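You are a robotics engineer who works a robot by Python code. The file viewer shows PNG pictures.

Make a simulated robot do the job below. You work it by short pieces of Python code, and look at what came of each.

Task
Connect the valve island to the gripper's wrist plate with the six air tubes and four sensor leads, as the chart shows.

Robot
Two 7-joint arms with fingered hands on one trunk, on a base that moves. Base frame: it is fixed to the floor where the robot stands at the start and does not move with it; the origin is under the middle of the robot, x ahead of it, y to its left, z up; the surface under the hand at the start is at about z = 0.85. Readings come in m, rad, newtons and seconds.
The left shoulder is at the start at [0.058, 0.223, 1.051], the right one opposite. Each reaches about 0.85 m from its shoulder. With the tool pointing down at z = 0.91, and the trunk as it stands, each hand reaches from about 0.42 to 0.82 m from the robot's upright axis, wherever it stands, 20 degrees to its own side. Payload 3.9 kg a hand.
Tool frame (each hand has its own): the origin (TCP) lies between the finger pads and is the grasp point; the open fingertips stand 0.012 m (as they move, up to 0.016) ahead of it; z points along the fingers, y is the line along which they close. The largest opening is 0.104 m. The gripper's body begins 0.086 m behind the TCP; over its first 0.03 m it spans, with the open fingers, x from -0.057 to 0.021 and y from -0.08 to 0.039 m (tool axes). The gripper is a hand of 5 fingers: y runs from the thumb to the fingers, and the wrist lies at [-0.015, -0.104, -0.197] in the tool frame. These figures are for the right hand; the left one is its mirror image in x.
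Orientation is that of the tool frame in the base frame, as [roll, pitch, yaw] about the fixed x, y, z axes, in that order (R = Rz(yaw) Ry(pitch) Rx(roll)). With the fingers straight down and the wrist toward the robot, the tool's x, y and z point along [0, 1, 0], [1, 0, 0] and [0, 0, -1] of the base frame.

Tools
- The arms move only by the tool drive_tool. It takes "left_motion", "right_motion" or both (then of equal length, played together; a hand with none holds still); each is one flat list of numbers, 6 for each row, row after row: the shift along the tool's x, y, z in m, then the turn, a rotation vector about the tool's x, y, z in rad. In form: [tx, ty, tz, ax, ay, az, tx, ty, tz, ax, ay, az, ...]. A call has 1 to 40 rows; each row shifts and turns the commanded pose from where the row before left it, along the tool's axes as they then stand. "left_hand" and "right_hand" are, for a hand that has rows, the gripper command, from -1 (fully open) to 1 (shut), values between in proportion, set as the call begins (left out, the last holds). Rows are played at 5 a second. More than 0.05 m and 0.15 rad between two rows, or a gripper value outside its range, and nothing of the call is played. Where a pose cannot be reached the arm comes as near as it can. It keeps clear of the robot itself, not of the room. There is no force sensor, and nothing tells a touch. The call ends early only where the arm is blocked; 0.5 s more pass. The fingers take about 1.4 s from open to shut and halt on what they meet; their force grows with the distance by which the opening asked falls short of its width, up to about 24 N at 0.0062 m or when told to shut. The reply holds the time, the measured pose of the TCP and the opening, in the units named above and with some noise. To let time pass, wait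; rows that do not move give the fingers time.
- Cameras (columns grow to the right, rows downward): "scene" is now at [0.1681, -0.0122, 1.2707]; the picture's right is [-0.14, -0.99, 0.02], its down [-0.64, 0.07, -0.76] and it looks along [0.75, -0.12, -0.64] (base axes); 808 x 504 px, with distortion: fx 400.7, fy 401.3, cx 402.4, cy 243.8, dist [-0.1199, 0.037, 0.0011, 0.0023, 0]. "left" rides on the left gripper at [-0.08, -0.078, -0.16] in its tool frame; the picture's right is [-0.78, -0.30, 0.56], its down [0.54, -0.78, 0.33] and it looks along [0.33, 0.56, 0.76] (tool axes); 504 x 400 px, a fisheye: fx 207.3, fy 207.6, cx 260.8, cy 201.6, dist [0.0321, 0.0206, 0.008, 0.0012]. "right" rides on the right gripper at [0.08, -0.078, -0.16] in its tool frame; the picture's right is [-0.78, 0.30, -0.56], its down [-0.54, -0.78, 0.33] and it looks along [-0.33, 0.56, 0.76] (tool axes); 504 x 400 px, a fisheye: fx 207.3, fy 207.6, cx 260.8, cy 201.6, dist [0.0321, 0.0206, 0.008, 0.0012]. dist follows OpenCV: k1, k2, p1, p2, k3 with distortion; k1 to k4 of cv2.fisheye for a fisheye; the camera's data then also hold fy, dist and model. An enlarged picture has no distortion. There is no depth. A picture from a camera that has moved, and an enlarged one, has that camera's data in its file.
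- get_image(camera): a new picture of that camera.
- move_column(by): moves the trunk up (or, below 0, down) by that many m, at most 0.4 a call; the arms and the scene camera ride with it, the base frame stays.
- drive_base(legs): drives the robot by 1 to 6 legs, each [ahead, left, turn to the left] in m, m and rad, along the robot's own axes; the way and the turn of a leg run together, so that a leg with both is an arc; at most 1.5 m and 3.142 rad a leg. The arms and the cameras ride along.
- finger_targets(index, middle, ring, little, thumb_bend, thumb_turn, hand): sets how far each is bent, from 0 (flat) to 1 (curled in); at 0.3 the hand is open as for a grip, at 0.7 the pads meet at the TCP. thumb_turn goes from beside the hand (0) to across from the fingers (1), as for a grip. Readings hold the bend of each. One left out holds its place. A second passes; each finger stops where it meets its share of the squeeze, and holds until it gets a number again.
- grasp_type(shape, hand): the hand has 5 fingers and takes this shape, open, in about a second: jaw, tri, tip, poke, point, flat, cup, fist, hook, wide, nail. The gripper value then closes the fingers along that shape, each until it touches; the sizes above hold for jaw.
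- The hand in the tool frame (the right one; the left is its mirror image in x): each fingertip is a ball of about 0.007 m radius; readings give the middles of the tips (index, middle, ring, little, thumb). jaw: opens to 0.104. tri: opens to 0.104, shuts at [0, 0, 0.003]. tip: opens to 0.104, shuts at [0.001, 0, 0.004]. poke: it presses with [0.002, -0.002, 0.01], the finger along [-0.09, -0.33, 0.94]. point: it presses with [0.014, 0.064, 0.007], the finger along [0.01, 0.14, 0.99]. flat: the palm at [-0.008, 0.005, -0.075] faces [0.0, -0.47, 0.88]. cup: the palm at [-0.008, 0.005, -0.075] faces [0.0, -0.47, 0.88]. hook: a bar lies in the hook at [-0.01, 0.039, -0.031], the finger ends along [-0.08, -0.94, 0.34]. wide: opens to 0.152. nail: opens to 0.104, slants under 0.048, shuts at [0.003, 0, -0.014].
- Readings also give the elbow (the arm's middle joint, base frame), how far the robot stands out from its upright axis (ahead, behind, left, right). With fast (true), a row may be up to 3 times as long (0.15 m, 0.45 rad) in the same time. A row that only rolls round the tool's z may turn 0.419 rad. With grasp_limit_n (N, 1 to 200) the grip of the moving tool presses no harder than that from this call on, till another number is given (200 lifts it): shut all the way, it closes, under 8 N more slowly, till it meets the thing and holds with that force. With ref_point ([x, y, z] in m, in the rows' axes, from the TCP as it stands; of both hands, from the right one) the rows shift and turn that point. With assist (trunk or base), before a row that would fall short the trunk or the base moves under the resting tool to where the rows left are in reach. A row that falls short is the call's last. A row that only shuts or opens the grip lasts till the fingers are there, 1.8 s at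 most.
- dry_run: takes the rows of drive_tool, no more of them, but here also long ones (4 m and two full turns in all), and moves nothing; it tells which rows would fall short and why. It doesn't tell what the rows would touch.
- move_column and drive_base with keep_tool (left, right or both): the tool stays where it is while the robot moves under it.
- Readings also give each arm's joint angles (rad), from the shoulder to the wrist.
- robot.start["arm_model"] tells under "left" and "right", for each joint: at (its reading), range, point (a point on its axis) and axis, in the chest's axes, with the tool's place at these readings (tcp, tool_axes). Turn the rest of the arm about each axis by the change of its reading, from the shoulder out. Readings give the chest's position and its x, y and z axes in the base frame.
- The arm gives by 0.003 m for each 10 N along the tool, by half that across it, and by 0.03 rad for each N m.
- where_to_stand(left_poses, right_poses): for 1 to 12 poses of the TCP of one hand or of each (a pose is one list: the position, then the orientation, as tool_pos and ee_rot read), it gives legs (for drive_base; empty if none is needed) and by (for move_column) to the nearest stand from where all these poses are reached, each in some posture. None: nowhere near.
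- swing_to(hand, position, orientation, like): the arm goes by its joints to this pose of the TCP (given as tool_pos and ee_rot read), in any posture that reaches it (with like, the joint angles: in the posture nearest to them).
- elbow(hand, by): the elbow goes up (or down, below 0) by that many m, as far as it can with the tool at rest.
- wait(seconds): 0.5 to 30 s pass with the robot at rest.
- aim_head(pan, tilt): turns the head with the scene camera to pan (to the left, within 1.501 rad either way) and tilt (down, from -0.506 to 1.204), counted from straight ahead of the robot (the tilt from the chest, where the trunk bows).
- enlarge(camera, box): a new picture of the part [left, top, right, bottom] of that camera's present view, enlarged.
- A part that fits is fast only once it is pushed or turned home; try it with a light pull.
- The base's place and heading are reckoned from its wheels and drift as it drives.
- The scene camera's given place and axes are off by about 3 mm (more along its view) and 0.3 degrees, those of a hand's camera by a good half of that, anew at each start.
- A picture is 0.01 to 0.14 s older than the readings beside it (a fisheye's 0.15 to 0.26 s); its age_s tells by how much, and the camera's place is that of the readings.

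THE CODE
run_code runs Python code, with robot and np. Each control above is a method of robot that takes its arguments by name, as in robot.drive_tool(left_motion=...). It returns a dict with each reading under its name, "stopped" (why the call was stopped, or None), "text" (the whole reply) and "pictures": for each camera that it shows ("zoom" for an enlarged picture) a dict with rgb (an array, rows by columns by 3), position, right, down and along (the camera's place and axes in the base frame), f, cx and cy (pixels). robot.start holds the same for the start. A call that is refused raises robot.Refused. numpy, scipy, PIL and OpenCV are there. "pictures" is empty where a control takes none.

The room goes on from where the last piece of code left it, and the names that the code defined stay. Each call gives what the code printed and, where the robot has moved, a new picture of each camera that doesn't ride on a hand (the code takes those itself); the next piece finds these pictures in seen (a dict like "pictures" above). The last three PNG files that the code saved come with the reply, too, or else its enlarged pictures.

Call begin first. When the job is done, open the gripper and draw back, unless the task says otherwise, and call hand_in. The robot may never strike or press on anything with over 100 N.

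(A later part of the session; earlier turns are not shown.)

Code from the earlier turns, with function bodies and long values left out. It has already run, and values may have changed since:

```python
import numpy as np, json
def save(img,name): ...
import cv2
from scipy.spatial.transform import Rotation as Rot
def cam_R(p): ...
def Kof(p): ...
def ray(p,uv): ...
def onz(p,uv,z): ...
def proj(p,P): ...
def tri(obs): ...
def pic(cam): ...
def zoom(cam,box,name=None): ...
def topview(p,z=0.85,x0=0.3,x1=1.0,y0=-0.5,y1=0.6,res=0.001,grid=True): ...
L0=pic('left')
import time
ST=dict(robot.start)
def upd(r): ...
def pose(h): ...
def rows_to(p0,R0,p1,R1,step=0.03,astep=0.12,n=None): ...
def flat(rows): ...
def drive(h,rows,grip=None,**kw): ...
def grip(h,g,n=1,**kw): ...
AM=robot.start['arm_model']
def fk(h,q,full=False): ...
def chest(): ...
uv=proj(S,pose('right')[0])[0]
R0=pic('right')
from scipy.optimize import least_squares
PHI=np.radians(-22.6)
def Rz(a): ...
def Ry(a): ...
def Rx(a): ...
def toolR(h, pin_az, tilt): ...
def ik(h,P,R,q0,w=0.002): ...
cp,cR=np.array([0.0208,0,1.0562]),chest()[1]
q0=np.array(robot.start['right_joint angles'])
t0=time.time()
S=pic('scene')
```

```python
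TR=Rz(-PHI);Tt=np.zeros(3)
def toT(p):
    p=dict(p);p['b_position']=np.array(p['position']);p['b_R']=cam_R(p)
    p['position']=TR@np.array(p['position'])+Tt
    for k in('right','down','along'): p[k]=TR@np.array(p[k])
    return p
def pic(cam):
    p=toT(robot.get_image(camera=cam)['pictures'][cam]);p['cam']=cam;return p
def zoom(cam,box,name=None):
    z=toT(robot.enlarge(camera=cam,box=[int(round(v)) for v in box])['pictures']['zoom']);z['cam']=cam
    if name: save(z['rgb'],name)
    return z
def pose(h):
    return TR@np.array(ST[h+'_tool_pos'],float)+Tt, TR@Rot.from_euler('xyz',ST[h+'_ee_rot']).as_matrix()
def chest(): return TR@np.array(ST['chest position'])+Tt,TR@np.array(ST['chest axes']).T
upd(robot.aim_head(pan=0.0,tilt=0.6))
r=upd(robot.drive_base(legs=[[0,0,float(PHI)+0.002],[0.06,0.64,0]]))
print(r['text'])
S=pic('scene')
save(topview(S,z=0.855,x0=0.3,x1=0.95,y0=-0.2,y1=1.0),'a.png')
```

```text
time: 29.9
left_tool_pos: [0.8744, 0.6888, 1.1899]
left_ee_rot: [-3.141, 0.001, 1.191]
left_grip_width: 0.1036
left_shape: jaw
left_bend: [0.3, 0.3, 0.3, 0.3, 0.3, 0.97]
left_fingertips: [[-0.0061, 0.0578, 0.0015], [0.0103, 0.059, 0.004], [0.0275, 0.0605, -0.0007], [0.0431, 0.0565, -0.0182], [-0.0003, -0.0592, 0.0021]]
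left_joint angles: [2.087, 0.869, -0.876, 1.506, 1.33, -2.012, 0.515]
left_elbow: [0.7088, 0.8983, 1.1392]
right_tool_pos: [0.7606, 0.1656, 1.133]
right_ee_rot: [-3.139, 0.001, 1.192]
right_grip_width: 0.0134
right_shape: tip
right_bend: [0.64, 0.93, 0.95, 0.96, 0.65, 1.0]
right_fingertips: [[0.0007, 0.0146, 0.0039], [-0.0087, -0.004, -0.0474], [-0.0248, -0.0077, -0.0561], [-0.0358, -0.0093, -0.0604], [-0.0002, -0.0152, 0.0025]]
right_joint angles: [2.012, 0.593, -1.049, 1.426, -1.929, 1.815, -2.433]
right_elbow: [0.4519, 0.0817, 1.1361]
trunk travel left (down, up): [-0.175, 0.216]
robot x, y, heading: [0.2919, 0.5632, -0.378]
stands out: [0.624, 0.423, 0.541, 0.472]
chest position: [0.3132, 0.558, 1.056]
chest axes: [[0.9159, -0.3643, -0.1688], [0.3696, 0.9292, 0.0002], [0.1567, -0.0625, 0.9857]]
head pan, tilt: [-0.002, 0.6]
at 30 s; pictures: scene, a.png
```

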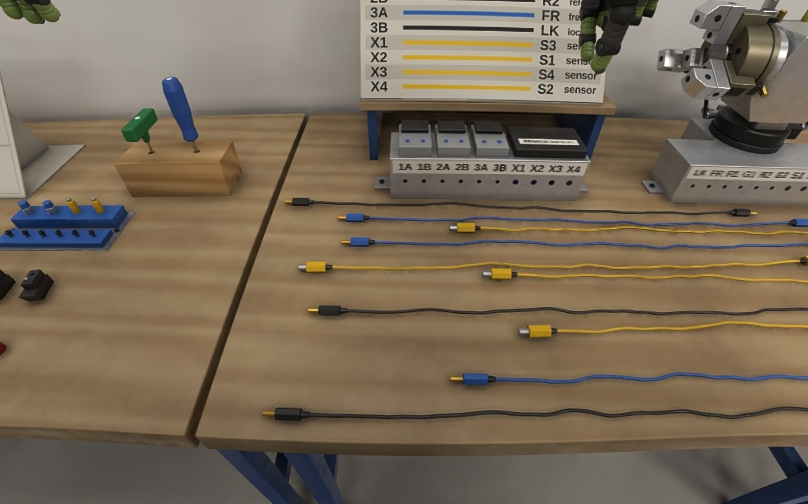

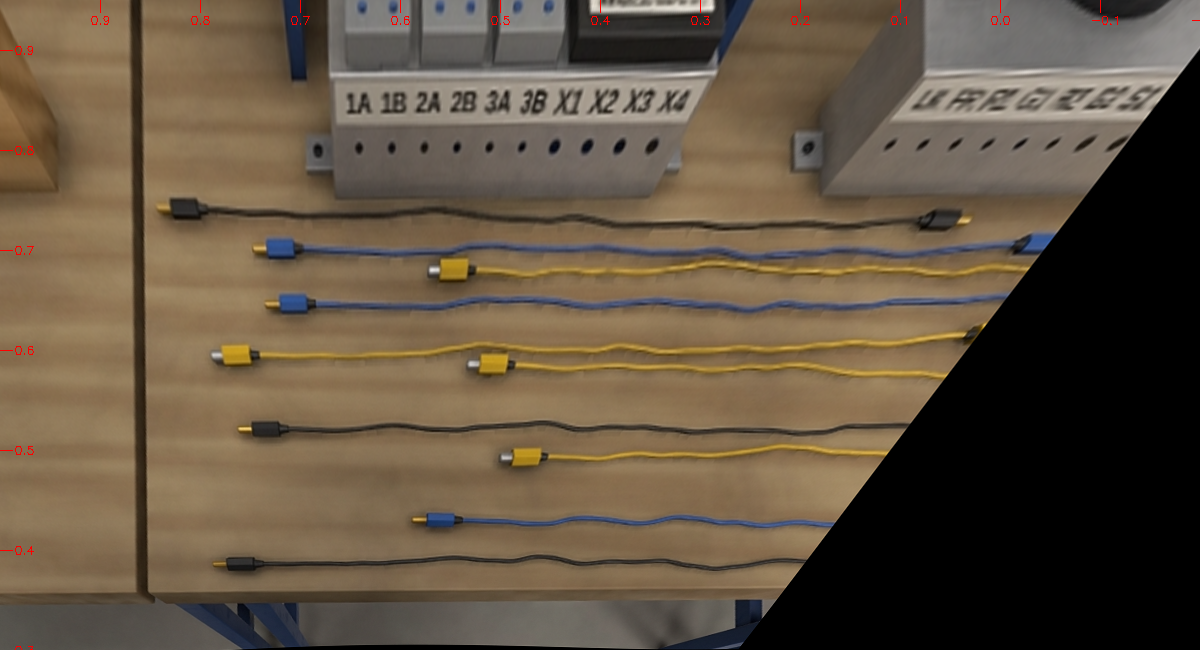

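```python
def go(h,p=None,R=None,step=0.04,astep=0.14,grip=None,check=True,n=None,**kw):
    p0,R0=pose(h)
    p=p0 if p is None else np.array(p,float);R=R0 if R is None else R
    rows=rows_to(p0,R0,p,R,step,astep,n)
    r=drive(h,rows,grip,**kw)
    p1,R1=pose(h);e=p1-p;a=Rot.from_matrix(R1@R.T).as_rotvec()
    if check and (np.linalg.norm(e)>0.003 or np.linalg.norm(a)>0.03): print('go',h,'err',e,a, r['text'][:200])
    return r
def dry(h,pts):
    p0,R0=pose(h);rows=[]
    for p,R in pts:
        rows+=rows_to(p0,R0,np.array(p,float),R,0.1,0.3);p0,R0=np.array(p,float),R
    return robot.dry_run(**{h+'_motion':flat(rows)})['text']
print(dry('right',[([0.55,0.5,1.0],toolR('right',np.pi/2,0))]))
Robs=Rz(-np.radians(65))@toolR('left',-np.pi/2,0)
print(Robs)
print(dry('left',[([0.5,0.85,1.1],Robs),([0.55,0.75,0.92],Robs)]))
```

```text
every row is in reach
right fingertips at the last pose, as now bent (base frame): [[0.714, 0.246, 0.996], [0.693, 0.244, 1.046], [0.684, 0.23, 1.055], [0.678, 0.221, 1.06], [0.687, 0.256, 0.996]]
[[ 0.9063  0.4226  0.    ]
 [ 0.4226 -0.9063  0.    ]
 [ 0.      0.     -1.    ]]
every row is in reach
left fingertips at the last pose, as now bent (base frame): [[0.791, 0.423, 0.918], [0.808, 0.423, 0.917], [0.825, 0.423, 0.921], [0.84, 0.426, 0.94], [0.792, 0.54, 0.919]]
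at 30 s; pictures: scene
```

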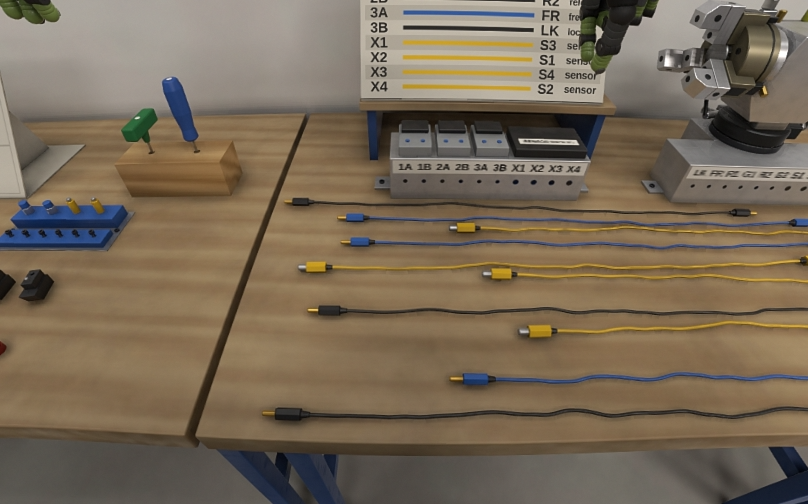

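```python
def zoomat(cam,P,size=None,name=None,base=None):
    p=base if base is not None else pic(cam)
    uv=proj(p,P).mean(0)
    W,H=(808,504) if cam=='scene' else (504,400)
    if size is None: size=136 if cam=='scene' else 84
    w=size;h=size*504/808 if cam=='scene' else size
    x0=np.clip(uv[0]-w/2,0,W-w);y0=np.clip(uv[1]-h/2,0,H-h)
    return zoom(cam,[x0,y0,x0+w,y0+h],name)
go('right',[0.58,0.42,1.0],toolR('right',np.pi/2,0))
go('left',[0.5,0.85,1.1],Robs)
go('left',[0.56,0.78,0.92],Robs)
L=pic('left');save(L['rgb'],'a.png')
z=zoomat('left',pose('right')[0]+[0,0,0.06],160,'b.png',L)
print(ST['left_joint angles'],ST['right_joint angles'],pose('left'),pose('right'))
```

```text
go right err [ 0.0022  0.0021 -0.0012] [ 0.005  -0.0026 -0.0004] time: 31.2
left_tool_pos: [0.8745, 0.6886, 1.1889]
left_ee_rot: [-3.141, 0.002, 1.191]
left_grip_width: 0.1036
left_shape: jaw
left_bend: [0.3, 0.3, 0.3, 0.3, 0.3, 0.97]
left_fingertips: [[-0.0061, 0.
go left err [-0.0015 -0.0002  0.0031] [-0.0015 -0.0029 -0.0019] time: 34.2
left_tool_pos: [0.7868, 0.593, 1.1031]
left_ee_rot: [3.139, -0.002, 0.04]
left_grip_width: 0.1036
left_shape: jaw
left_bend: [0.3, 0.3, 0.3, 0.3, 0.3, 0.97]
left_fingertips: [[-0.0061, 0.05
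go left err [-0.0003 -0.003  -0.0021] [ 0.0002  0.0034 -0.0029] time: 36.0
left_tool_pos: [0.8153, 0.5022, 0.9179]
left_ee_rot: [-3.14, 0.003, 0.039]
left_grip_width: 0.1036
left_shape: jaw
left_bend: [0.3, 0.3, 0.3, 0.3, 0.3, 0.97]
left_fingertips: [[-0.0061, 0.0
[1.478, 0.798, -1.004, 1.789, 1.611, -1.346, -0.22] [1.789, 0.906, -1.14, 1.951, -1.927, 1.651, -2.173] (array([0.5597, 0.777 , 0.9179]), array([[ 0.9075,  0.42  , -0.0034],
       [ 0.42  , -0.9075,  0.0002],
       [-0.003 , -0.0016, -1.    ]])) (array([0.5803, 0.4228, 0.9984]), array([[ 0.0004,  1.    ,  0.0026],
       [ 1.    , -0.0004,  0.004 ],
       [ 0.004 ,  0.0026, -1.    ]]))
at 36 s; pictures: scene, a.png, b.png
```

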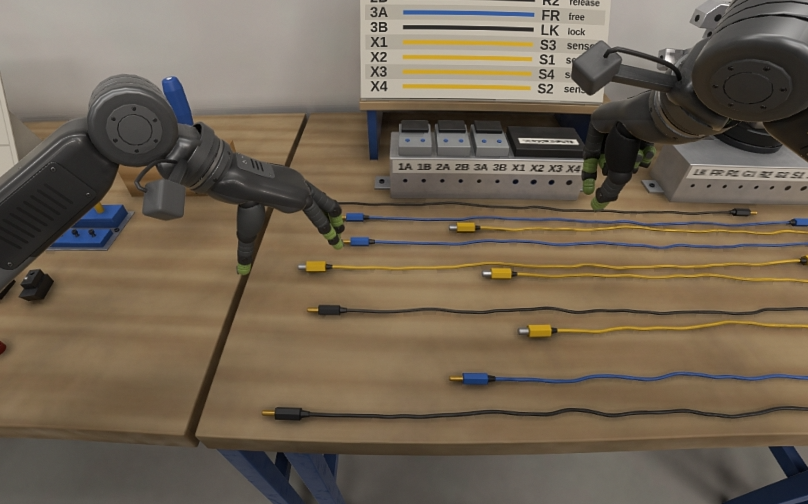

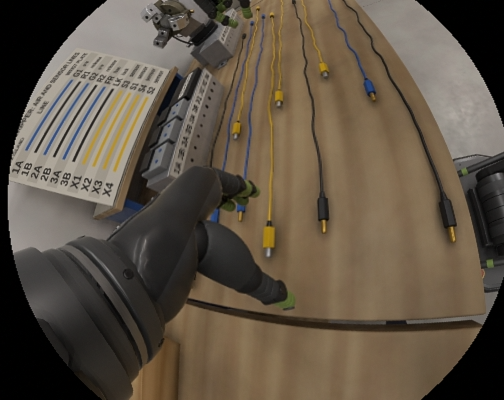

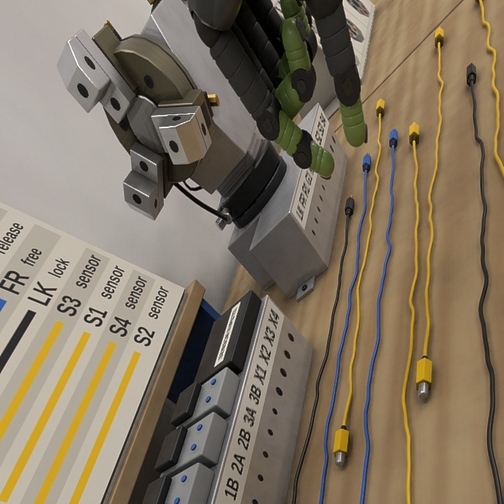

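```python
def rectify(z,P,hw,up=(0,0,1),N=600,M=None):
    M=M or N
    o=np.array(z['position']);a=np.array(P,float)-o;D=np.linalg.norm(a);a/=D
    up=np.array(up,float);r=np.cross(a,up);r/=np.linalg.norm(r);d=np.cross(a,r)
    v=dict(position=o,right=r,down=d,along=a,f=N/2*D/hw,cx=N/2,cy=M/2,cam=z.get('cam'))
    H=Kof(z)@cam_R(z).T@cam_R(v)@np.linalg.inv(Kof(v))
    v['rgb']=cv2.warpPerspective(np.ascontiguousarray(z['rgb']),H,(N,M),flags=cv2.INTER_CUBIC|cv2.WARP_INVERSE_MAP)
    v['src']=z
    return v
def view(cam,P,hw,name=None,up=(0,0,1),base=None,N=600,M=None,k=1.15):
    p=base if base is not None else pic(cam)
    D=np.linalg.norm(np.array(P)-p['position'])
    size=max(2*hw/D*p['f']*k*(1.6 if cam=='scene' and M is None else 1),135 if cam=='scene' else 50)
    z=zoomat(cam,P,min(size,395),None,p)
    v=rectify(z,P,hw,up,N,M)
    if name: save(v['rgb'],name)
    return v
go('right',[0.58,0.5,0.90],toolR('right',np.pi/2,0))
upd(robot.wait(seconds=0.5))
print(pose('right'),ST['right_fingertips'])
L=pic('left')
v1=view('left',pose('right')[0]+[0,0,0.04],0.08,'a.png',base=L)
v2=view('left',[0.597,0.765,0.857],0.035,'b.png',up=(1,0,0),base=L)
v3=view('left',[0.522,0.735,0.856],0.035,'c.png',up=(1,0,0),base=L)
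print(v2['src']['f'],v2['f'],v2['position'])
```

```text
go right err [ 0.0029 -0.0025 -0.0004] [-0.004   0.0006 -0.0004] time: 38.0
left_tool_pos: [0.8155, 0.5024, 0.9177]
left_ee_rot: [-3.14, 0.003, 0.039]
left_grip_width: 0.1036
left_shape: jaw
left_bend: [0.3, 0.3, 0.3, 0.3, 0.3, 0.97]
left_fingertips: [[-0.0061, 0.0
(array([0.5828, 0.4976, 0.8995]), array([[ 0.0004,  1.    , -0.0006],
       [ 1.    , -0.0004, -0.004 ],
       [-0.004 , -0.0006, -1.    ]])) [[0.0007, 0.0146, 0.0039], [-0.0087, -0.004, -0.0474], [-0.0248, -0.0077, -0.0561], [-0.0358, -0.0093, -0.0604], [-0.0002, -0.0152, 0.0025]]
1575.3 2281.2632206708063 [0.4561 0.8135 1.0775]
at 38 s; pictures: scene, a.png, b.png, c.png
```

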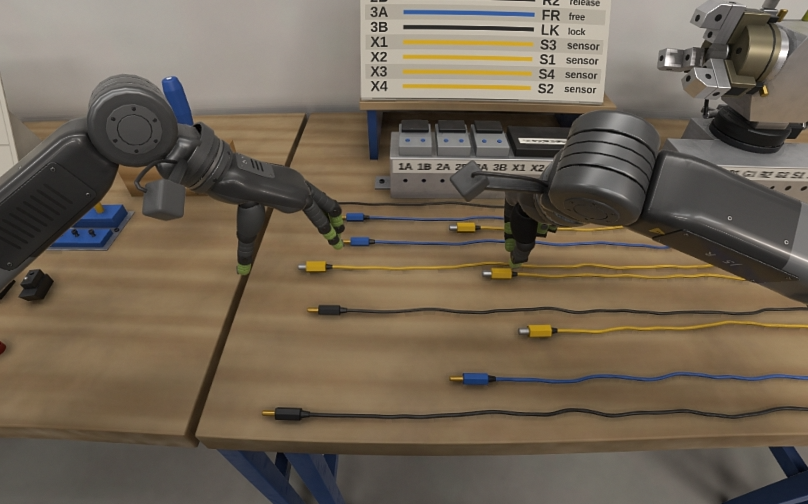

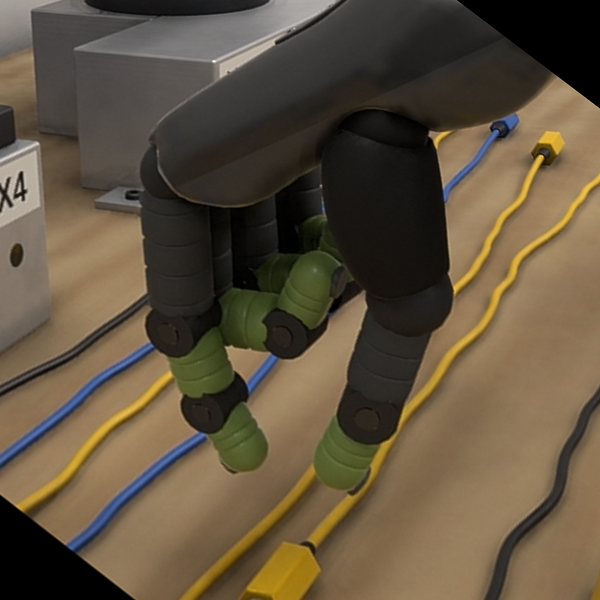

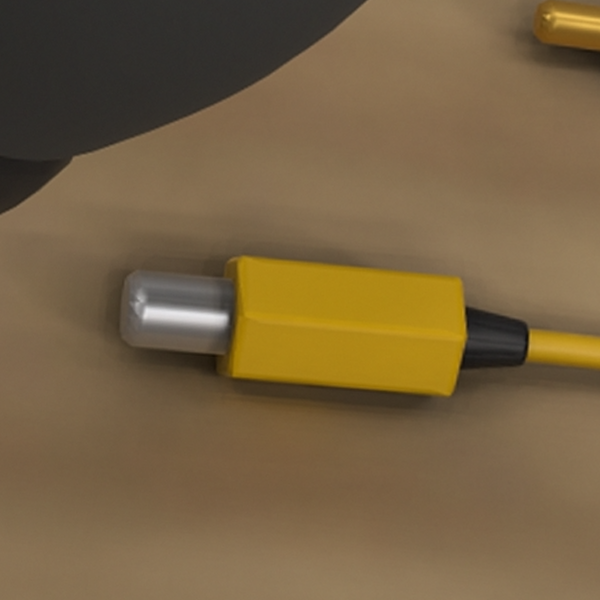

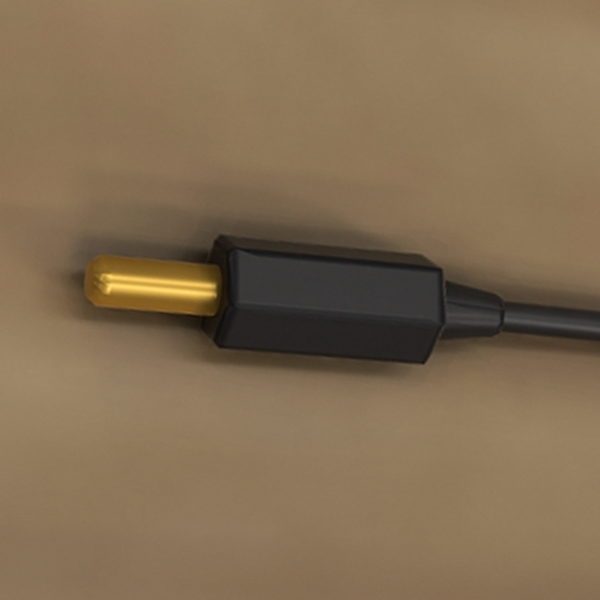

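```python
ISL=['1A','1B','2A','2B','3A','3B','X1','X2','X3','X4'];PLT=['LK','FR','R1','G1','R2','G2','S1','S2','S3','S4']
ROW={'I':np.array([0.753,0.643,0.886,0.0]),'P':np.array([0.753,0.151,0.886,0.0])}  # u, v of first, z, yaw
def hole(name,row=None):
    k,i=('I',ISL.index(name)) if name in ISL else ('P',PLT.index(name))
    r=ROW[k] if row is None else row
    return np.array([r[0]+0.03*i*np.sin(r[3]),r[1]-0.03*i*np.cos(r[3]),r[2]])
def big(name): return name[0] in 'XS'
def planeimg(p,O,ex,ey,hw,hh,res):
    a=np.arange(-hw,hw+1e-9,res);b=np.arange(-hh,hh+1e-9,res)
    A,B=np.meshgrid(a,b)
    P=np.array(O)+A.reshape(-1,1)*np.array(ex)+B.reshape(-1,1)*np.array(ey)
    uv=proj(p,P).astype(np.float32)
    return cv2.remap(np.ascontiguousarray(p['rgb']),uv[:,0].reshape(A.shape),uv[:,1].reshape(A.shape),cv2.INTER_CUBIC)
def findhole(p,C,r,search=0.006,res=0.0001):
    hw=search+r+0.003
    im=planeimg(p,C,[0,-1,0],[0,0,-1],hw,hw,res);g=im.astype(np.float32).mean(2)
    n=int((r+0.002)/res);yy,xx=np.mgrid[-n:n+1,-n:n+1];rr=np.hypot(xx,yy)*res
    t=np.where(rr<r,-1.,1.).astype(np.float32);m=(rr<r+0.002).astype(np.float32)
    sc=cv2.matchTemplate(g,t,cv2.TM_CCOEFF_NORMED);j=np.unravel_index(np.argmax(sc),sc.shape)
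    c=np.array([j[1]+n,j[0]+n],float)
    # edge refine
    from scipy.ndimage import map_coordinates,gaussian_filter
    gs=gaussian_filter(g,1.5);R=r/res
    for it in range(2):
        th=np.linspace(0,2*np.pi,72,endpoint=False);rs=np.arange(R-10,R+10.1,0.5)
        prof=map_coordinates(gs,[c[1]+np.outer(np.sin(th),rs),c[0]+np.outer(np.cos(th),rs)],order=1)
        gr=np.gradient(prof,axis=1);re=rs[np.argmax(gr,1)]
        E=np.c_[c[0]+re*np.cos(th),c[1]+re*np.sin(th)]
        s=least_squares(lambda x:np.hypot(E[:,0]-x[0],E[:,1]-x[1])-x[2],[c[0],c[1],R],loss='cauchy',f_scale=1.0)
        c=s.x[:2];R=s.x[2]
    X=np.array(C)+np.array([0,-1,0])*(c[0]*res-hw)+np.array([0,0,-1])*(c[1]*res-hw)
    cv2.circle(im,(int(c[0]*16),int(c[1]*16)),int(R*16),(255,0,0),1,cv2.LINE_AA,4)
    return dict(X=X,uv=proj(p,X)[0],r=R*res,score=float(sc.max()),im=im,mad=float(np.median(np.abs(s.fun))))
go('right',[0.56,0.42,1.0],toolR('right',np.pi/2,0),check=False);upd(robot.wait(seconds=0.5))
ims=[]
for cam in('scene','left','right'):
    b=pic(cam);row=[]
    for nm in('1A','2B','X1','X4'):
        z=zoomat(cam,hole(nm),136 if cam=='scene' else 60,None,b)
        f=findhole(z,hole(nm),0.005 if big(nm) else 0.0035)
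        print(cam,nm,f['X'],round(f['r'],5),round(f['score'],2),round(f['mad'],2));row.append(cv2.resize(f['im'],(250,250)))
    ims.append(np.hstack(row))
save(np.vstack(ims),'a.png')
```

```text
scene 1A [0.753  0.6404 0.8889] 0.00349 0.98 0.47
scene 2B [0.753  0.5511 0.8894] 0.00348 0.98 0.48
scene X1 [0.753  0.4619 0.8897] 0.00491 0.97 0.45
scene X4 [0.753  0.373  0.8902] 0.00489 0.97 0.39
left 1A [0.753  0.6358 0.8788] 0.00334 0.51 3.4
left 2B [0.753  0.5523 0.8881] 0.00345 0.97 0.44
left X1 [0.753  0.4646 0.888 ] 0.0048 0.96 0.46
left X4 [0.753  0.3772 0.888 ] 0.00479 0.96 0.41
right 1A [0.753  0.6383 0.8923] 0.00347 0.98 0.44
right 2B [0.753  0.5491 0.8922] 0.00346 0.98 0.49
right X1 [0.753  0.4603 0.892 ] 0.00488 0.97 0.47
right X4 [0.753  0.3715 0.8918] 0.00488 0.97 0.49
at 40 s; pictures: scene, a.png
```

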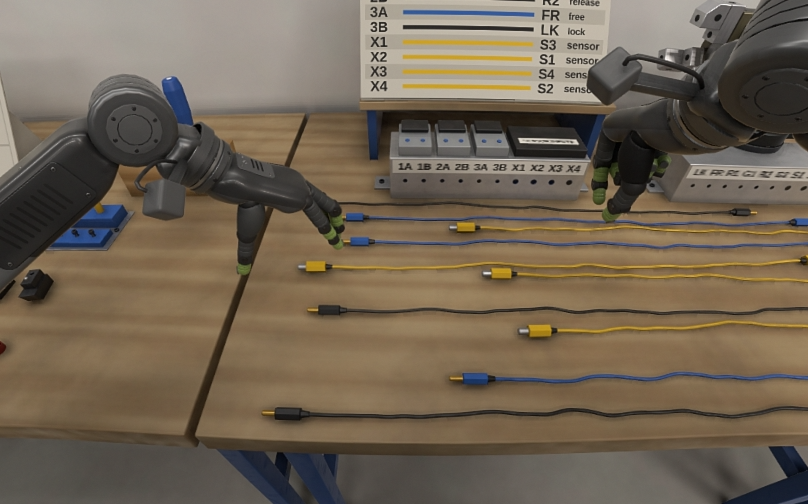

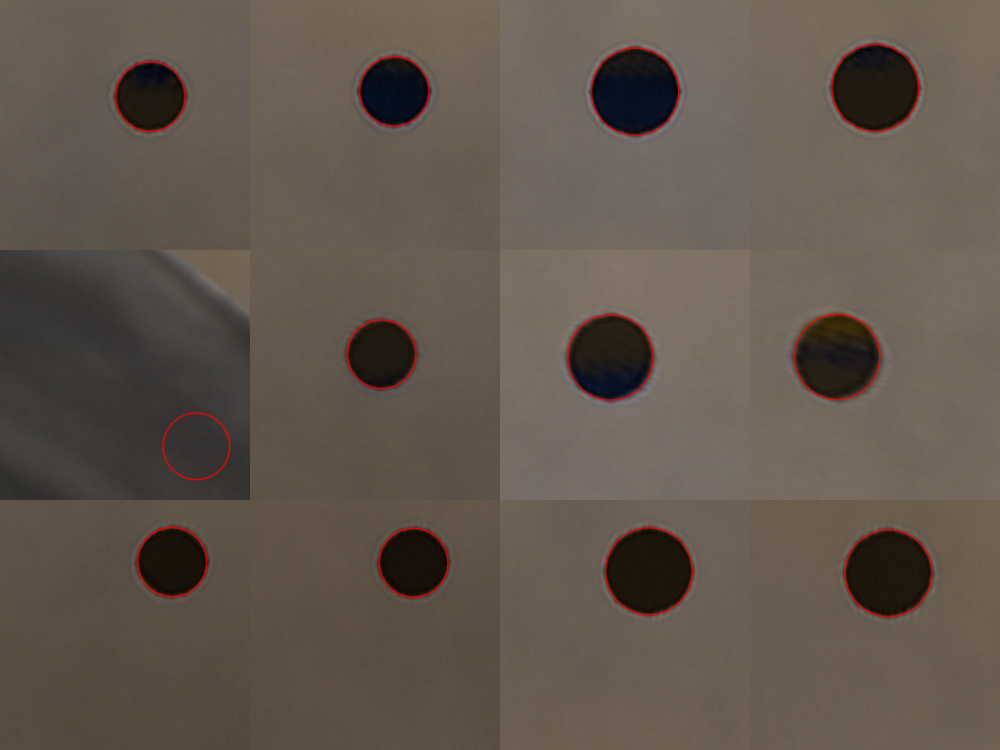

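```python
def visible(p,P,m=25):
    W,H=p['rgb'].shape[1],p['rgb'].shape[0];uv=proj(p,P)[0]
    c=(np.array(P)-p['position'])@cam_R(p)
    ok=c[2]>0.25*np.linalg.norm(c) and m<uv[0]<W-m and m<uv[1]<H-m
    return ok
def holeobs(cam,names,search=0.007,b=None):
    b=b or pic(cam);out=[]
    for nm in names:
        C=hole(nm)
        if not visible(b,C,12): continue
        z=zoomat(cam,C,136 if cam=='scene' else 60,None,b)
        f=findhole(z,C,0.0049 if big(nm) else 0.0035,search)
        if f['score']>0.9 and f['mad']<1.0:
            d=ray(z,f['uv'])[0]@cam_R(z)
            out.append(dict(cam=cam,name=nm,d=d,pos=z['b_position'],R=z['b_R'],X=f['X'],r=f['r']))
    return out
def settle(t=0.5): upd(robot.wait(seconds=t))
def insR(h,tilt,roll=0,yaw=0):
    # roll>0: the top of the hand leans toward the index side
    s=1 if h=='right' else -1
    return Rz(yaw)@Rx(s*roll)@toolR(h,0,tilt)
OBS=[]
NM=['1A','2B','X1','X4','LK','G2']
for cam in('scene','left','right'): OBS+=holeobs(cam,NM)
print(len(OBS))
# left hand poses
for p,R in(([0.56,0.80,1.0],Rz(0.5)@Robs),([0.55,0.75,1.02],toolR('left',-np.pi/2,0)),([0.60,0.72,0.98],insR('left',0.5,0,-0.8)),([0.62,0.72,0.96],insR('left',0.7,0.3,0)),([0.55,0.8,1.0],toolR('left',-np.pi/2,0.6)),([0.56,0.9,1.0],Robs)):
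    t=dry('left',[(p,R)])
    if not t.startswith('every'): print(t);continue
    go('left',p,R,check=False);settle()
    o=holeobs('left',NM);OBS+=o;print([(x['name'],np.round(x['X'][1:]-hole(x['name'])[1:],4).tolist()) for x in o])
print(ST['left_joint angles'])
```

```text
12
[('1A', [-0.0013, 0.0028]), ('2B', [0.0003, 0.0028]), ('X1', [0.0022, 0.0028]), ('X4', [0.0042, 0.0026])]
[('1A', [-0.0017, 0.0022]), ('2B', [-0.0004, 0.0022]), ('X1', [0.0012, 0.0022]), ('X4', [0.0033, 0.0026])]
[('1A', [-0.0042, -0.003]), ('2B', [-0.0038, -0.0026]), ('X1', [-0.0031, -0.0024])]
left hand would fall short: row 3 (row 3: joint 6, 7 at its end (1 is at the shoulder); short by 0.002 m and 0.105 rad; another posture of the arm reaches the last pose; with assist the robot looks for a place from which the rows are in reach)
left fingertips at the last pose, as now bent (base frame): [[0.878, 0.476, 0.944], [0.866, 0.478, 0.933], [0.851, 0.483, 0.925], [0.829, 0.491, 0.931], [0.83, 0.374, 0.976]]
[('1A', [-0.0044, -0.001]), ('2B', [-0.0036, -0.001]), ('X1', [-0.0026, -0.0011]), ('X4', [-0.001, -0.0009]), ('LK', [0.0053, -0.0007])]
[('1A', [-0.0002, 0.0011]), ('2B', [0.0021, 0.0013]), ('X1', [0.0045, 0.0014]), ('X4', [0.0074, 0.0016])]
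[1.66, 0.988, -0.984, 1.606, 1.866, -1.525, -0.469]
at 52 s; pictures: scene, 139_zoom.png, 140_zoom.png, 141_zoom.png
```

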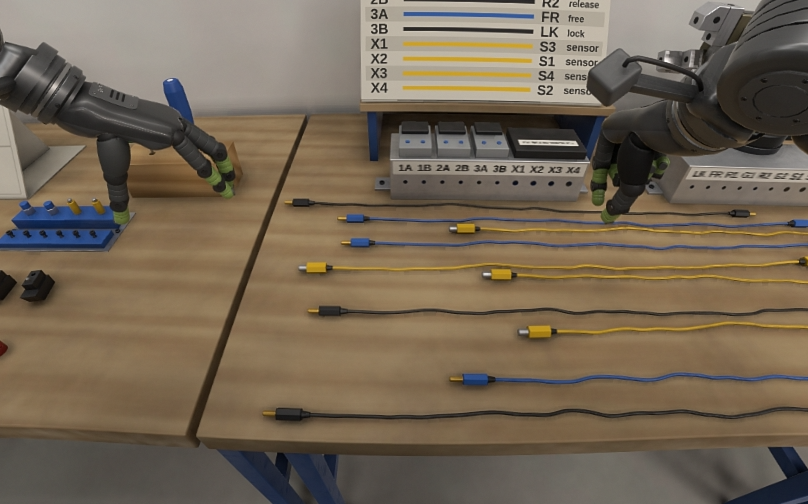

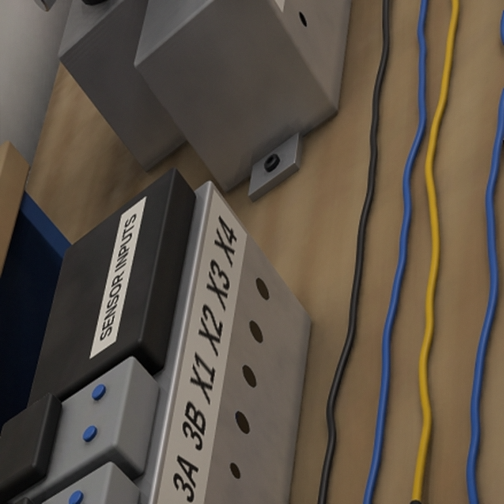

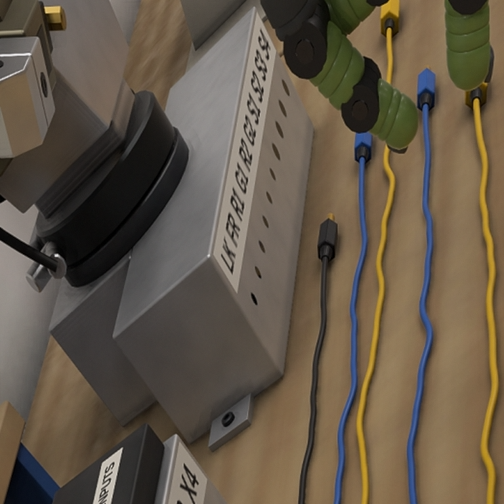

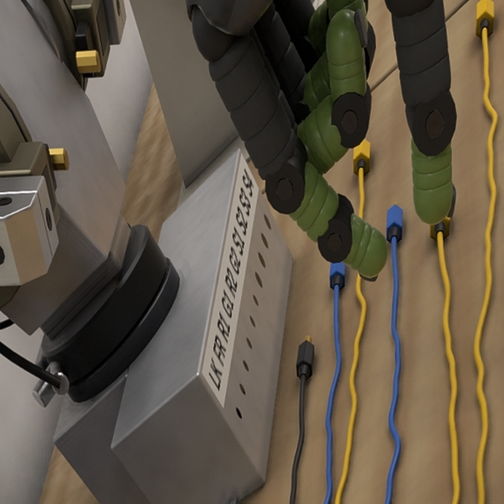

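```python
def tiny(): save(np.zeros((8,8,3)),'a.png')
for p,R in(([0.55,0.55,0.95],toolR('right',np.pi/2,0)),([0.58,0.52,0.95],toolR('right',np.pi/2,0.6)),([0.6,0.5,0.95],insR('right',0.6,0,0.7)),([0.62,0.5,0.95],insR('right',0.6,0,0)),([0.64,0.5,0.93],insR('right',0.6,0.5,0)),([0.62,0.40,0.95],insR('right',0.8,0.5,0)),([0.6,0.35,0.97],insR('right',0.5,-0.3,0)),([0.55,0.35,1.0],insR('right',0.3,0,0.6))):
    t=dry('right',[(p,R)])
    if not t.startswith('every'): print(t);continue
    go('right',p,R,check=False);settle()
    o=holeobs('right',NM+['3B'],0.009);OBS+=o;print([(x['name'],np.round(x['X'][1:]-hole(x['name'])[1:],4).tolist()) for x in o])
    print('   ',ST['right_joint angles'])
for pan,tilt in((-0.5,0.4),(0.3,0.75),(-0.2,0.6)):
    upd(robot.aim_head(pan=pan,tilt=tilt));settle()
    o=holeobs('scene',NM+['S4']);OBS+=o;print([(x['name'],np.round(x['X'][1:]-hole(x['name'])[1:],4).tolist()) for x in o])
tiny()
```

```text
[('1A', [-0.0058, 0.0056]), ('2B', [-0.0049, 0.0058]), ('3B', [-0.0041, 0.0059])]
    [1.735, 0.604, -1.25, 2.046, -2.075, 1.74, -1.813]
[('1A', [-0.0067, 0.0064]), ('2B', [-0.0056, 0.0063]), ('X4', [-0.0029, 0.006]), ('LK', [0.0028, 0.0057])]
    [1.429, 0.953, -1.004, 2.046, -1.927, 1.141, -1.873]
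[('1A', [-0.0064, 0.0068]), ('2B', [-0.0048, 0.0072]), ('X1', [-0.0028, 0.0074]), ('X4', [-0.0006, 0.0078]), ('LK', [0.0078, 0.0087]), ('3B', [-0.0034, 0.0074])]
    [1.581, 0.712, -1.19, 2.147, -2.41, 1.834, -0.89]
[('1A', [-0.0062, 0.0094]), ('2B', [-0.0037, 0.0102])]
    [2.033, 0.387, -1.728, 1.78, -1.981, 2.021, -0.117]
[('1A', [-0.0099, 0.0091]), ('2B', [-0.0074, 0.0094]), ('X1', [-0.0049, 0.0097]), ('X4', [-0.0021, 0.01]), ('3B', [-0.0058, 0.0096])]
    [2.021, 0.628, -1.71, 1.833, -1.874, 1.578, -0.026]
[('2B', [-0.0092, 0.0084]), ('X1', [-0.0072, 0.0085]), ('X4', [-0.005, 0.0086]), ('LK', [0.003, 0.0091]), ('G2', [0.0078, 0.0093]), ('3B', [-0.0078, 0.0084])]
    [2.047, 0.932, -1.733, 2.058, -2.044, 1.548, 0.017]
[('X1', [-0.004, 0.0102]), ('X4', [-0.0011, 0.0105]), ('3B', [-0.0049, 0.0102])]
    [2.339, 0.6, -2.159, 1.953, -1.976, 1.927, -0.316]
[('2B', [-0.0071, 0.0078]), ('X1', [-0.0054, 0.0079]), ('X4', [-0.0035, 0.0082]), ('LK', [0.0039, 0.0088]), ('G2', [0.0082, 0.0092]), ('3B', [-0.006, 0.0079])]
    [2.545, 1.018, -2.056, 2.133, -1.822, 1.592, -1.047]
[('1A', [-0.0039, 0.0035]), ('2B', [-0.0032, 0.0042]), ('X1', [-0.0023, 0.0048]), ('X4', [-0.001, 0.0054])]
[('1A', [-0.0023, 0.0019]), ('2B', [-0.002, 0.0022]), ('X1', [-0.0012, 0.0025]), ('X4', [-0.0003, 0.0028])]
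[('1A', [-0.0029, 0.003]), ('2B', [-0.0023, 0.0036]), ('X1', [-0.0014, 0.004]), ('X4', [-0.0003, 0.0044])]
at 75 s; pictures: scene, a.png
```

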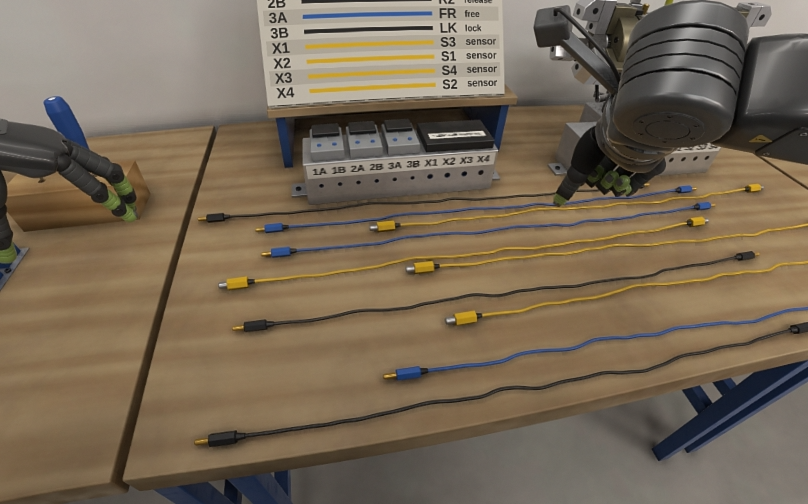

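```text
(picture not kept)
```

```python
CAMS=['scene','left','right']
def calib(OBS,verbose=True):
    def res(x,full=False):
        rows={'I':x[18:22],'P':np.r_[x[22:25],x[21]+x[25]]};out=[]
        for o in OBS:
            i=CAMS.index(o['cam']);dt=x[6*i:6*i+3];dr=x[6*i+3:6*i+6]
            R=TR@o['R'];pos=TR@o['pos']+Tt+R@dt;d=R@Rot.from_rotvec(dr).apply(o['d'])
            X=hole(o['name'],rows['I' if o['name'] in ISL else 'P'])-pos
            e=X-d*(d@X);out.append(e)
        out=np.array(out)
        if full: return out
        pr=np.concatenate([np.r_[x[6*i:6*i+3]/0.003,x[6*i+3:6*i+6]/0.005] for i in range(3)])
        return np.r_[out.ravel()/0.0004,pr,x[25]/0.005]
    x0=np.r_[np.zeros(18),ROW['I'],ROW['P'][:3],0]
    s=least_squares(res,x0,x_scale=0.001)
    e=res(s.x,True);sd=np.sqrt(np.diag(np.linalg.inv(s.jac.T@s.jac)))
    if verbose:
        for i,c in enumerate(CAMS):
            m=[o['cam']==c for o in OBS];print(c,s.x[6*i:6*i+6],sd[6*i:6*i+6],'rms',np.sqrt((e[m]**2).sum(1).mean()))
        print(s.x[18:],sd[18:])
    return s.x,e
x,e=calib(OBS)
for o,ee in zip(OBS,e):
    if np.linalg.norm(ee)>0.0007: print(o['cam'],o['name'],ee)
tiny()
```

```text
scene [ 0.0021 -0.0019 -0.0019 -0.0021  0.0007  0.0005] [0.001  0.0012 0.0004 0.0019 0.0014 0.0005] rms 0.00021232653051215297
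left [ 0.003  -0.0015 -0.0044  0.0025 -0.0046 -0.0051] [0.0005 0.0004 0.0004 0.0009 0.0008 0.0006] rms 0.0008247207835695258
right [ 0.0009  0.0003  0.001  -0.0004 -0.0009 -0.0032] [0.0003 0.0003 0.0002 0.0009 0.001  0.0006] rms 0.0006922604864373332
[ 0.7551  0.6378  0.8884  0.0067  0.7593  0.1474  0.8868 -0.0047] [0.0002 0.0001 0.0002 0.0008 0.0006 0.0008 0.0007 0.0024]
left X4 [-0.0001  0.0003 -0.0008]
right 1A [-0.0001 -0.0008 -0.0005]
right 2B [-0.     -0.0009 -0.0002]
right X1 [ 0.     -0.0012  0.0002]
right X4 [ 0.0001 -0.0012  0.0006]
left X1 [-0.0001  0.0004 -0.0006]
left 1A [-0.0006  0.0003 -0.0006]
left X4 [-0.0009 -0.0008  0.    ]
left 1A [0.0008 0.0006 0.0006]
left 2B [0.0008 0.0002 0.0006]
left X1 [ 0.0006 -0.0003  0.0008]
left 1A [ 0.0006  0.001  -0.0001]
left 2B [ 0.0006  0.0007 -0.0001]
left 1A [ 0.0006 -0.0002  0.0009]
left 2B [ 0.0003 -0.0003  0.0007]
left X1 [-0.     -0.0004  0.0007]
left X4 [-0.0004 -0.0005  0.0005]
right 1A [-0.0005  0.0013 -0.0006]
right 2B [-0.0002  0.0012 -0.0007]
right 3B [-0.0001  0.001  -0.0008]
right 1A [-0.0006  0.0004 -0.0004]
right X4 [-0.0004 -0.0008  0.0002]
right LK [-0.0006 -0.0001 -0.0004]
right 2B [-0.0005 -0.0006 -0.0003]
right X4 [ 0.0005 -0.0002  0.0005]
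right LK [0.0006 0.0001 0.0004]
at 75 s; pictures: a.png
```

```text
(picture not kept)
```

```python
CAL={c:(x[6*i:6*i+3].copy(),x[6*i+3:6*i+6].copy()) for i,c in enumerate(CAMS)}
ROW['I']=x[18:22].copy();ROW['P']=np.r_[x[22:25],x[21]+x[25]]
def toT(p,cam):
    p=dict(p);p['cam']=cam;p['b_position']=np.array(p['position'],float);p['b_R']=cam_R(p)
    R=TR@p['b_R'];dt,dr=CAL[cam]
    p['position']=TR@p['b_position']+Tt+R@dt;R=R@Rot.from_rotvec(dr).as_matrix()
    p['right'],p['down'],p['along']=R.T
    return p
def pic(cam): return toT(robot.get_image(camera=cam)['pictures'][cam],cam)
def zoom(cam,box,name=None):
    z=toT(robot.enlarge(camera=cam,box=[int(round(v)) for v in box])['pictures']['zoom'],cam)
    if name: save(z['rgb'],name)
    return z
cp,cR=chest();print(cp)
q0=np.array([2.339, 0.6, -2.159, 1.953, -1.976, 1.927, -0.316])
for dz in(0,0.12):
  for name,R,z,us in(('ins',insR('right',0.5,-0.3),0.888,(0.68,0.74)),('pick',toolR('right',np.pi/2,0.5),0.86,(0.385,0.45,0.6,0.74))):
    print(name,dz)
    for u in us:
        s=''
        for y in(0.2,0.1,0,-0.1,-0.2,-0.3,-0.4):
            q,e_,a,m=ik('right',cR.T@(np.array([u,cp[1]+y,z-dz])-cp),cR.T@R,q0 if name=='ins' else np.array([1.429, 0.953, -1.004, 2.046, -1.927, 1.141, -1.873]))
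            s+=' %5.2f'%m if e_<0.002 and a<0.01 else '   -- '
        print(u,s,np.round(q,2))
tiny()
```

```text
[0.0742 0.6347 1.0567]
ins 0
0.68    --    --   0.08  0.19  0.25  0.28  0.33 [ 2.02  0.79 -2.09  1.64 -2.37  1.68 -0.57]
0.74    --    --    --   0.22  0.29  0.35  0.44 [ 1.95  0.65 -2.05  1.34 -2.35  1.56 -0.68]
pick 0
0.385   0.27  0.14   --    --    --   0.05  0.00 [ 1.96  2.09 -1.78  2.17 -1.26  0.92 -3.  ]
0.45   0.37  0.29  0.09  0.00  0.05  0.22  0.05 [ 1.77  1.86 -1.68  2.03 -1.23  0.79 -2.96]
0.6   0.42  0.60  0.61  0.54  0.58  0.49  0.11 [ 0.8   1.27 -0.47  1.56 -1.48  1.04 -2.89]
0.74   0.19  0.53  0.80  0.82  0.51  0.18   --  [ 1.36  0.91 -0.89  1.   -1.57  1.07 -3.  ]
ins 0.12
0.68    --    --   0.04  0.22  0.29  0.34  0.37 [ 1.76  0.73 -2.11  1.52 -2.49  1.58 -0.4 ]
0.74    --    --    --   0.25  0.36  0.44  0.41 [ 1.71  0.59 -2.07  1.21 -2.45  1.45 -0.53]
pick 0.12
0.385   0.19  0.06   --    --   0.01  0.19  0.46 [ 0.01  2.04 -0.91  2.06 -2.09 -0.4  -2.08]
0.45   0.21  0.09  0.01  0.14  0.18  0.34   --  [ 2.51  1.97 -2.57  1.95 -1.52  0.74 -3.  ]
0.6   0.37  0.31  0.33  0.47  0.68  0.43   --  [ 0.55  1.13 -0.4   1.49 -1.57  0.86 -3.  ]
0.74   0.08  0.48  0.75  0.81  0.41  0.01   --  [ 1.18  0.89 -0.97  1.01 -1.57  0.82 -3.  ]
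at 75 s; pictures: a.png
```

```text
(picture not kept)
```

```python
from scipy.ndimage import map_coordinates,gaussian_filter
DIM={'S':dict(AF=0.014,Lb=0.026,rp=0.0045,Lp=0.014,rf=0.003),'T':dict(AF=0.012,Lb=0.026,rp=0.003,Lp=0.016,rf=0.002)}
def kind(col): return 'S' if col=='y' else 'T'
def plugmodel(D):
    # x along the pin, origin at the body's front face
    r=D['AF']/np.sqrt(3)-0.0002;an=np.arange(6)*np.pi/3
    body=np.array([[xx,r*np.cos(t),r*np.sin(t)] for xx in(-0.0003,-D['Lb']+0.0003) for t in an])
    prof=[(0,D['rp'])]+[(D['Lp']-D['rf']+D['rf']*np.sin(t),D['rp']-D['rf']+D['rf']*np.cos(t)) for t in np.linspace(0,np.pi/2,6)]
    an=np.arange(36)*np.pi/18
    pin=np.array([[xx,rr*np.cos(t),rr*np.sin(t)] for xx,rr in prof for t in an])
    return body,pin
def contour(v,F,R,D,ds=0.0006):
    body,pin=plugmodel(D);out=[];hulls=[]
    sc=v['f']/np.linalg.norm(F-v['position'])
    for M in(body,pin):
        uv=proj(v,F+M@R.T);idx=cv2.convexHull(uv.astype(np.float32),returnPoints=False).ravel();hulls.append((uv[idx],M[idx]))
    front=(v['position']-F)@R[:,0]>0
    for k,(uv,M) in enumerate(hulls):
        n=len(uv);c=uv.mean(0);seg=np.roll(uv,-1,0)-uv;ln=np.linalg.norm(seg,axis=1);cum=np.r_[0,np.cumsum(ln)]
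        oth=hulls[1-k][0].astype(np.float32)
        for s in np.arange(0,cum[-1],ds*sc):
            i=min(np.searchsorted(cum,s,'right')-1,n-1);t=(s-cum[i])/max(ln[i],1e-9)
            q=uv[i]+t*seg[i];X=M[i]+t*(M[(i+1)%n]-M[i]);nn=np.array([seg[i][1],-seg[i][0]])/max(ln[i],1e-9)
            if nn@(q-c)<0: nn=-nn
            dd=cv2.pointPolygonTest(oth,(float(q[0]),float(q[1])),True)
            if dd>-0.0006*sc: continue
            if k==0 and X[0]<-D['Lb']+0.001 and np.hypot(X[1],X[2])<0.0045 : continue
            out.append((X,q,nn,k))
    return np.array([o[0] for o in out]),np.array([o[1] for o in out]),np.array([o[2] for o in out]),np.array([o[3] for o in out]),hulls
def maps(v,col):
    if 'maps' in v and v['maps'][0]==col: return v['maps'][1]
    im=gaussian_filter(v['rgb'].astype(np.float32),(1.2,1.2,0))+6;r,g,b=im[...,0],im[...,1],im[...,2]
    yel=np.clip((np.minimum(r,g*1.3)-b)/(r+b),0,1)*np.clip((r/g-0.95)/0.15,0,1)
    lum=np.log(im.mean(2))
    if col=='y': mb=yel*1.5
    elif col=='b': mb=np.clip((b-r)/(b+r),-0.1,1)*1.5
    else: mb=-0.6*np.clip(lum,np.log(40),9)+1.5*np.clip((b-r)/(b+r),-0.25,0.02)
    v['maps']=(col,(mb,yel*1.5,lum,(b-r)/(b+r)));return v['maps'][1]
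def edgeprof(v,col,q,nn,k,rng):
    mb,yel,lum,gray=maps(v,col);s=np.arange(-rng,rng+0.01,1.0)
    def prof(m,off): 
        return map_coordinates(m,[q[:,1,None]+nn[:,1,None]*(s+off),q[:,0,None]+nn[:,0,None]*(s+off)],order=1,mode='nearest')
    d=lambda m: prof(m,-2)-prof(m,2)
    eb=d(mb)
    ep=d(yel) if col!='y' else np.clip(d(gray),0,None)*3+0.35*np.abs(d(lum))
    E=np.where(k[:,None]==0,eb,ep)
    W,H=v['rgb'].shape[1],v['rgb'].shape[0]
    E[(q[:,0]<5)|(q[:,0]>W-5)|(q[:,1]<5)|(q[:,1]>H-5)]=0
    return s,E
def fitplug(views,col,F,R,mode='free',rngs=(0.002,0.0012,0.0007,0.0005,0.0004),prior=None,coarse=0.0,D=None):
    D=D or DIM[kind(col)];F=np.array(F,float);R=np.array(R,float)
    def app(x): return F+x[:3],Rot.from_rotvec(x[3:6]).as_matrix()@R
    if coarse:
        cs=[contour(v,F,R,D,0.001) for v in views];best=(-1,None)
        g=np.arange(-coarse,coarse+1e-9,0.0004);gz=[0] if mode=='table' else np.arange(-coarse,coarse+1e-9,0.0005)
        S=np.array([[a,b,c] for a in g for b in g for c in gz])
        pre=[]
        for v,(X,q,nn,k,_) in zip(views,cs):
            sc=v['f']/np.linalg.norm(F-v['position']);s,E=edgeprof(v,col,q,nn,k,int(coarse*2*sc)+12)
            E=np.clip(gaussian_filter(np.clip(E,0,0.2),(0,2)),0,None)
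            J=np.array([(proj(v,F+1e-3*e)[0]-proj(v,F)[0])/1e-3 for e in np.eye(3)]).T
            pre.append((X,q,nn,s,E,nn@J))
        c0=np.array([-D['Lb']/2,0,0])
        for ang in ([0] if mode!='table' else np.arange(-0.12,0.121,0.03)):
            tot=np.zeros(len(S));Ra=Rz(ang)@R;Fa=F+R@c0-Ra@c0
            for v,(X,q,nn,s,E,NJ) in zip(views,pre):
                off=((proj(v,Fa+X@Ra.T)-q)*nn).sum(1)
                ii=np.clip(np.round(S@NJ.T+off-s[0]).astype(int),0,len(s)-1);tot+=E[np.arange(len(q))[None],ii].sum(1)
            j=np.argmax(tot)
            if tot[j]>best[0]: best=(tot[j],Fa+S[j],Ra)
        F,R=best[1],best[2];rngs=rngs[1:] if mode!='table' else rngs[2:]
    F0,R0=F.copy(),R.copy()
    for rng in rngs:
        data=[]
        for v in views:
            X,q,nn,k,_=contour(v,F,R,D);sc=v['f']/np.linalg.norm(F-v['position'])
            s,E=edgeprof(v,col,q,nn,k,max(3,int(rng*sc)));E2=E*np.exp(-0.5*(s/(rng*sc*1.2))**2)
            j=np.argmax(E2,1);w=np.clip(E[np.arange(len(j)),j]/0.15,0,1);ok=(w>0.25)&(j>0)&(j<len(s)-1)
            data.append((v,X[ok],q[ok]+nn[ok]*s[j[ok],None],nn[ok],w[ok],sc,len(ok)))
        def res(x):
            f,r=app(x);o=[((proj(v,f+X@r.T)-q)*nn).sum(1)/sc*w/0.0002 for v,X,q,nn,w,sc,_ in data if len(X)]
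            return np.concatenate(o)
        def full(x):
            f,r=app(x);e=res(x);e=np.sign(e)*np.sqrt(np.log1p(e**2))
            dr=Rot.from_matrix(R0.T@r).as_rotvec()
            p=[dr/np.array([0.1,0.2,0.2]),(f-F0)/0.003]
            if mode=='table': p+=[[r[2,0]/0.003,r[2,1]/0.003]]+([[(f[2]-F0[2])/0.00005]] if len(views)==1 else [])
            if prior is not None: p.append(prior(f,r))
            return np.r_[e,np.concatenate(p)]
        sol=least_squares(full,np.zeros(6),x_scale=[1e-3]*3+[0.05]*3,max_nfev=15,diff_step=None);e=res(sol.x);F,R=app(sol.x)
    return dict(F=F,R=R,col=col,inl=float((np.abs(e)<1.5).sum()/sum(d[6] for d in data)),tip=F+R[:,0]*D['Lp'],C=F-R[:,0]*D['Lb']/2)
def overlay(v,fit=None,D=None,holes=(),pts=()):
    im=v['rgb'].copy()
    if fit is not None:
        X,q,nn,k,h=contour(v,fit['F'],fit['R'],D or DIM[kind(fit['col'])],0.001)
        for a in q: cv2.circle(im,(int(a[0]*16),int(a[1]*16)),20,(255,0,255),-1,cv2.LINE_AA,4)
    for C,r in holes:
        for t in np.arange(0,6.28,0.4):
            a=proj(v,C+r*np.array([0,np.cos(t),np.sin(t)]))[0];cv2.circle(im,(int(a[0]*16),int(a[1]*16)),18,(0,255,255),-1,cv2.LINE_AA,4)
    for P in pts:
        a=proj(v,P)[0];cv2.drawMarker(im,(int(a[0]),int(a[1])),(255,0,0),cv2.MARKER_CROSS,10,1)
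    return im
def ang(R): return np.round(np.degrees([np.arctan2(R[1,0],R[0,0]),np.arcsin(R[2,0]),np.arctan2(R[2,1],R[2,2])]),1)
TILT=0.5
go('right',[0.62,0.5,0.95],toolR('right',np.pi/2,TILT),check=False)
go('right',[0.675,0.53,0.915],check=False)
go('left',[0.60,0.86,0.93],Robs,check=False);settle()
P0=np.array([0.682,0.547,0.859])
vr=view('right',P0,0.035,N=500,up=(1,0,0));vl=view('left',P0,0.035,N=500)
ft=fitplug([vr],'y',P0+[0,0.013,0],Rz(np.pi/2),'table',coarse=0.006)
print(ft['F'],ang(ft['R']),ft['inl'])
ft=fitplug([vr,vl],'y',ft['F'],ft['R'],'table')
print(ft['F'],ang(ft['R']),ft['inl'])
save(np.hstack([overlay(vr,ft),overlay(vl,ft)]),'a.png')
```

```text
[0.6765 0.5569 0.859 ] [90.5 -0.  -0.1] 0.7572254335260116
[0.6759 0.5567 0.8611] [90.7 -0.  -0.1] 0.487012987012987
at 81 s; pictures: scene, a.png
```

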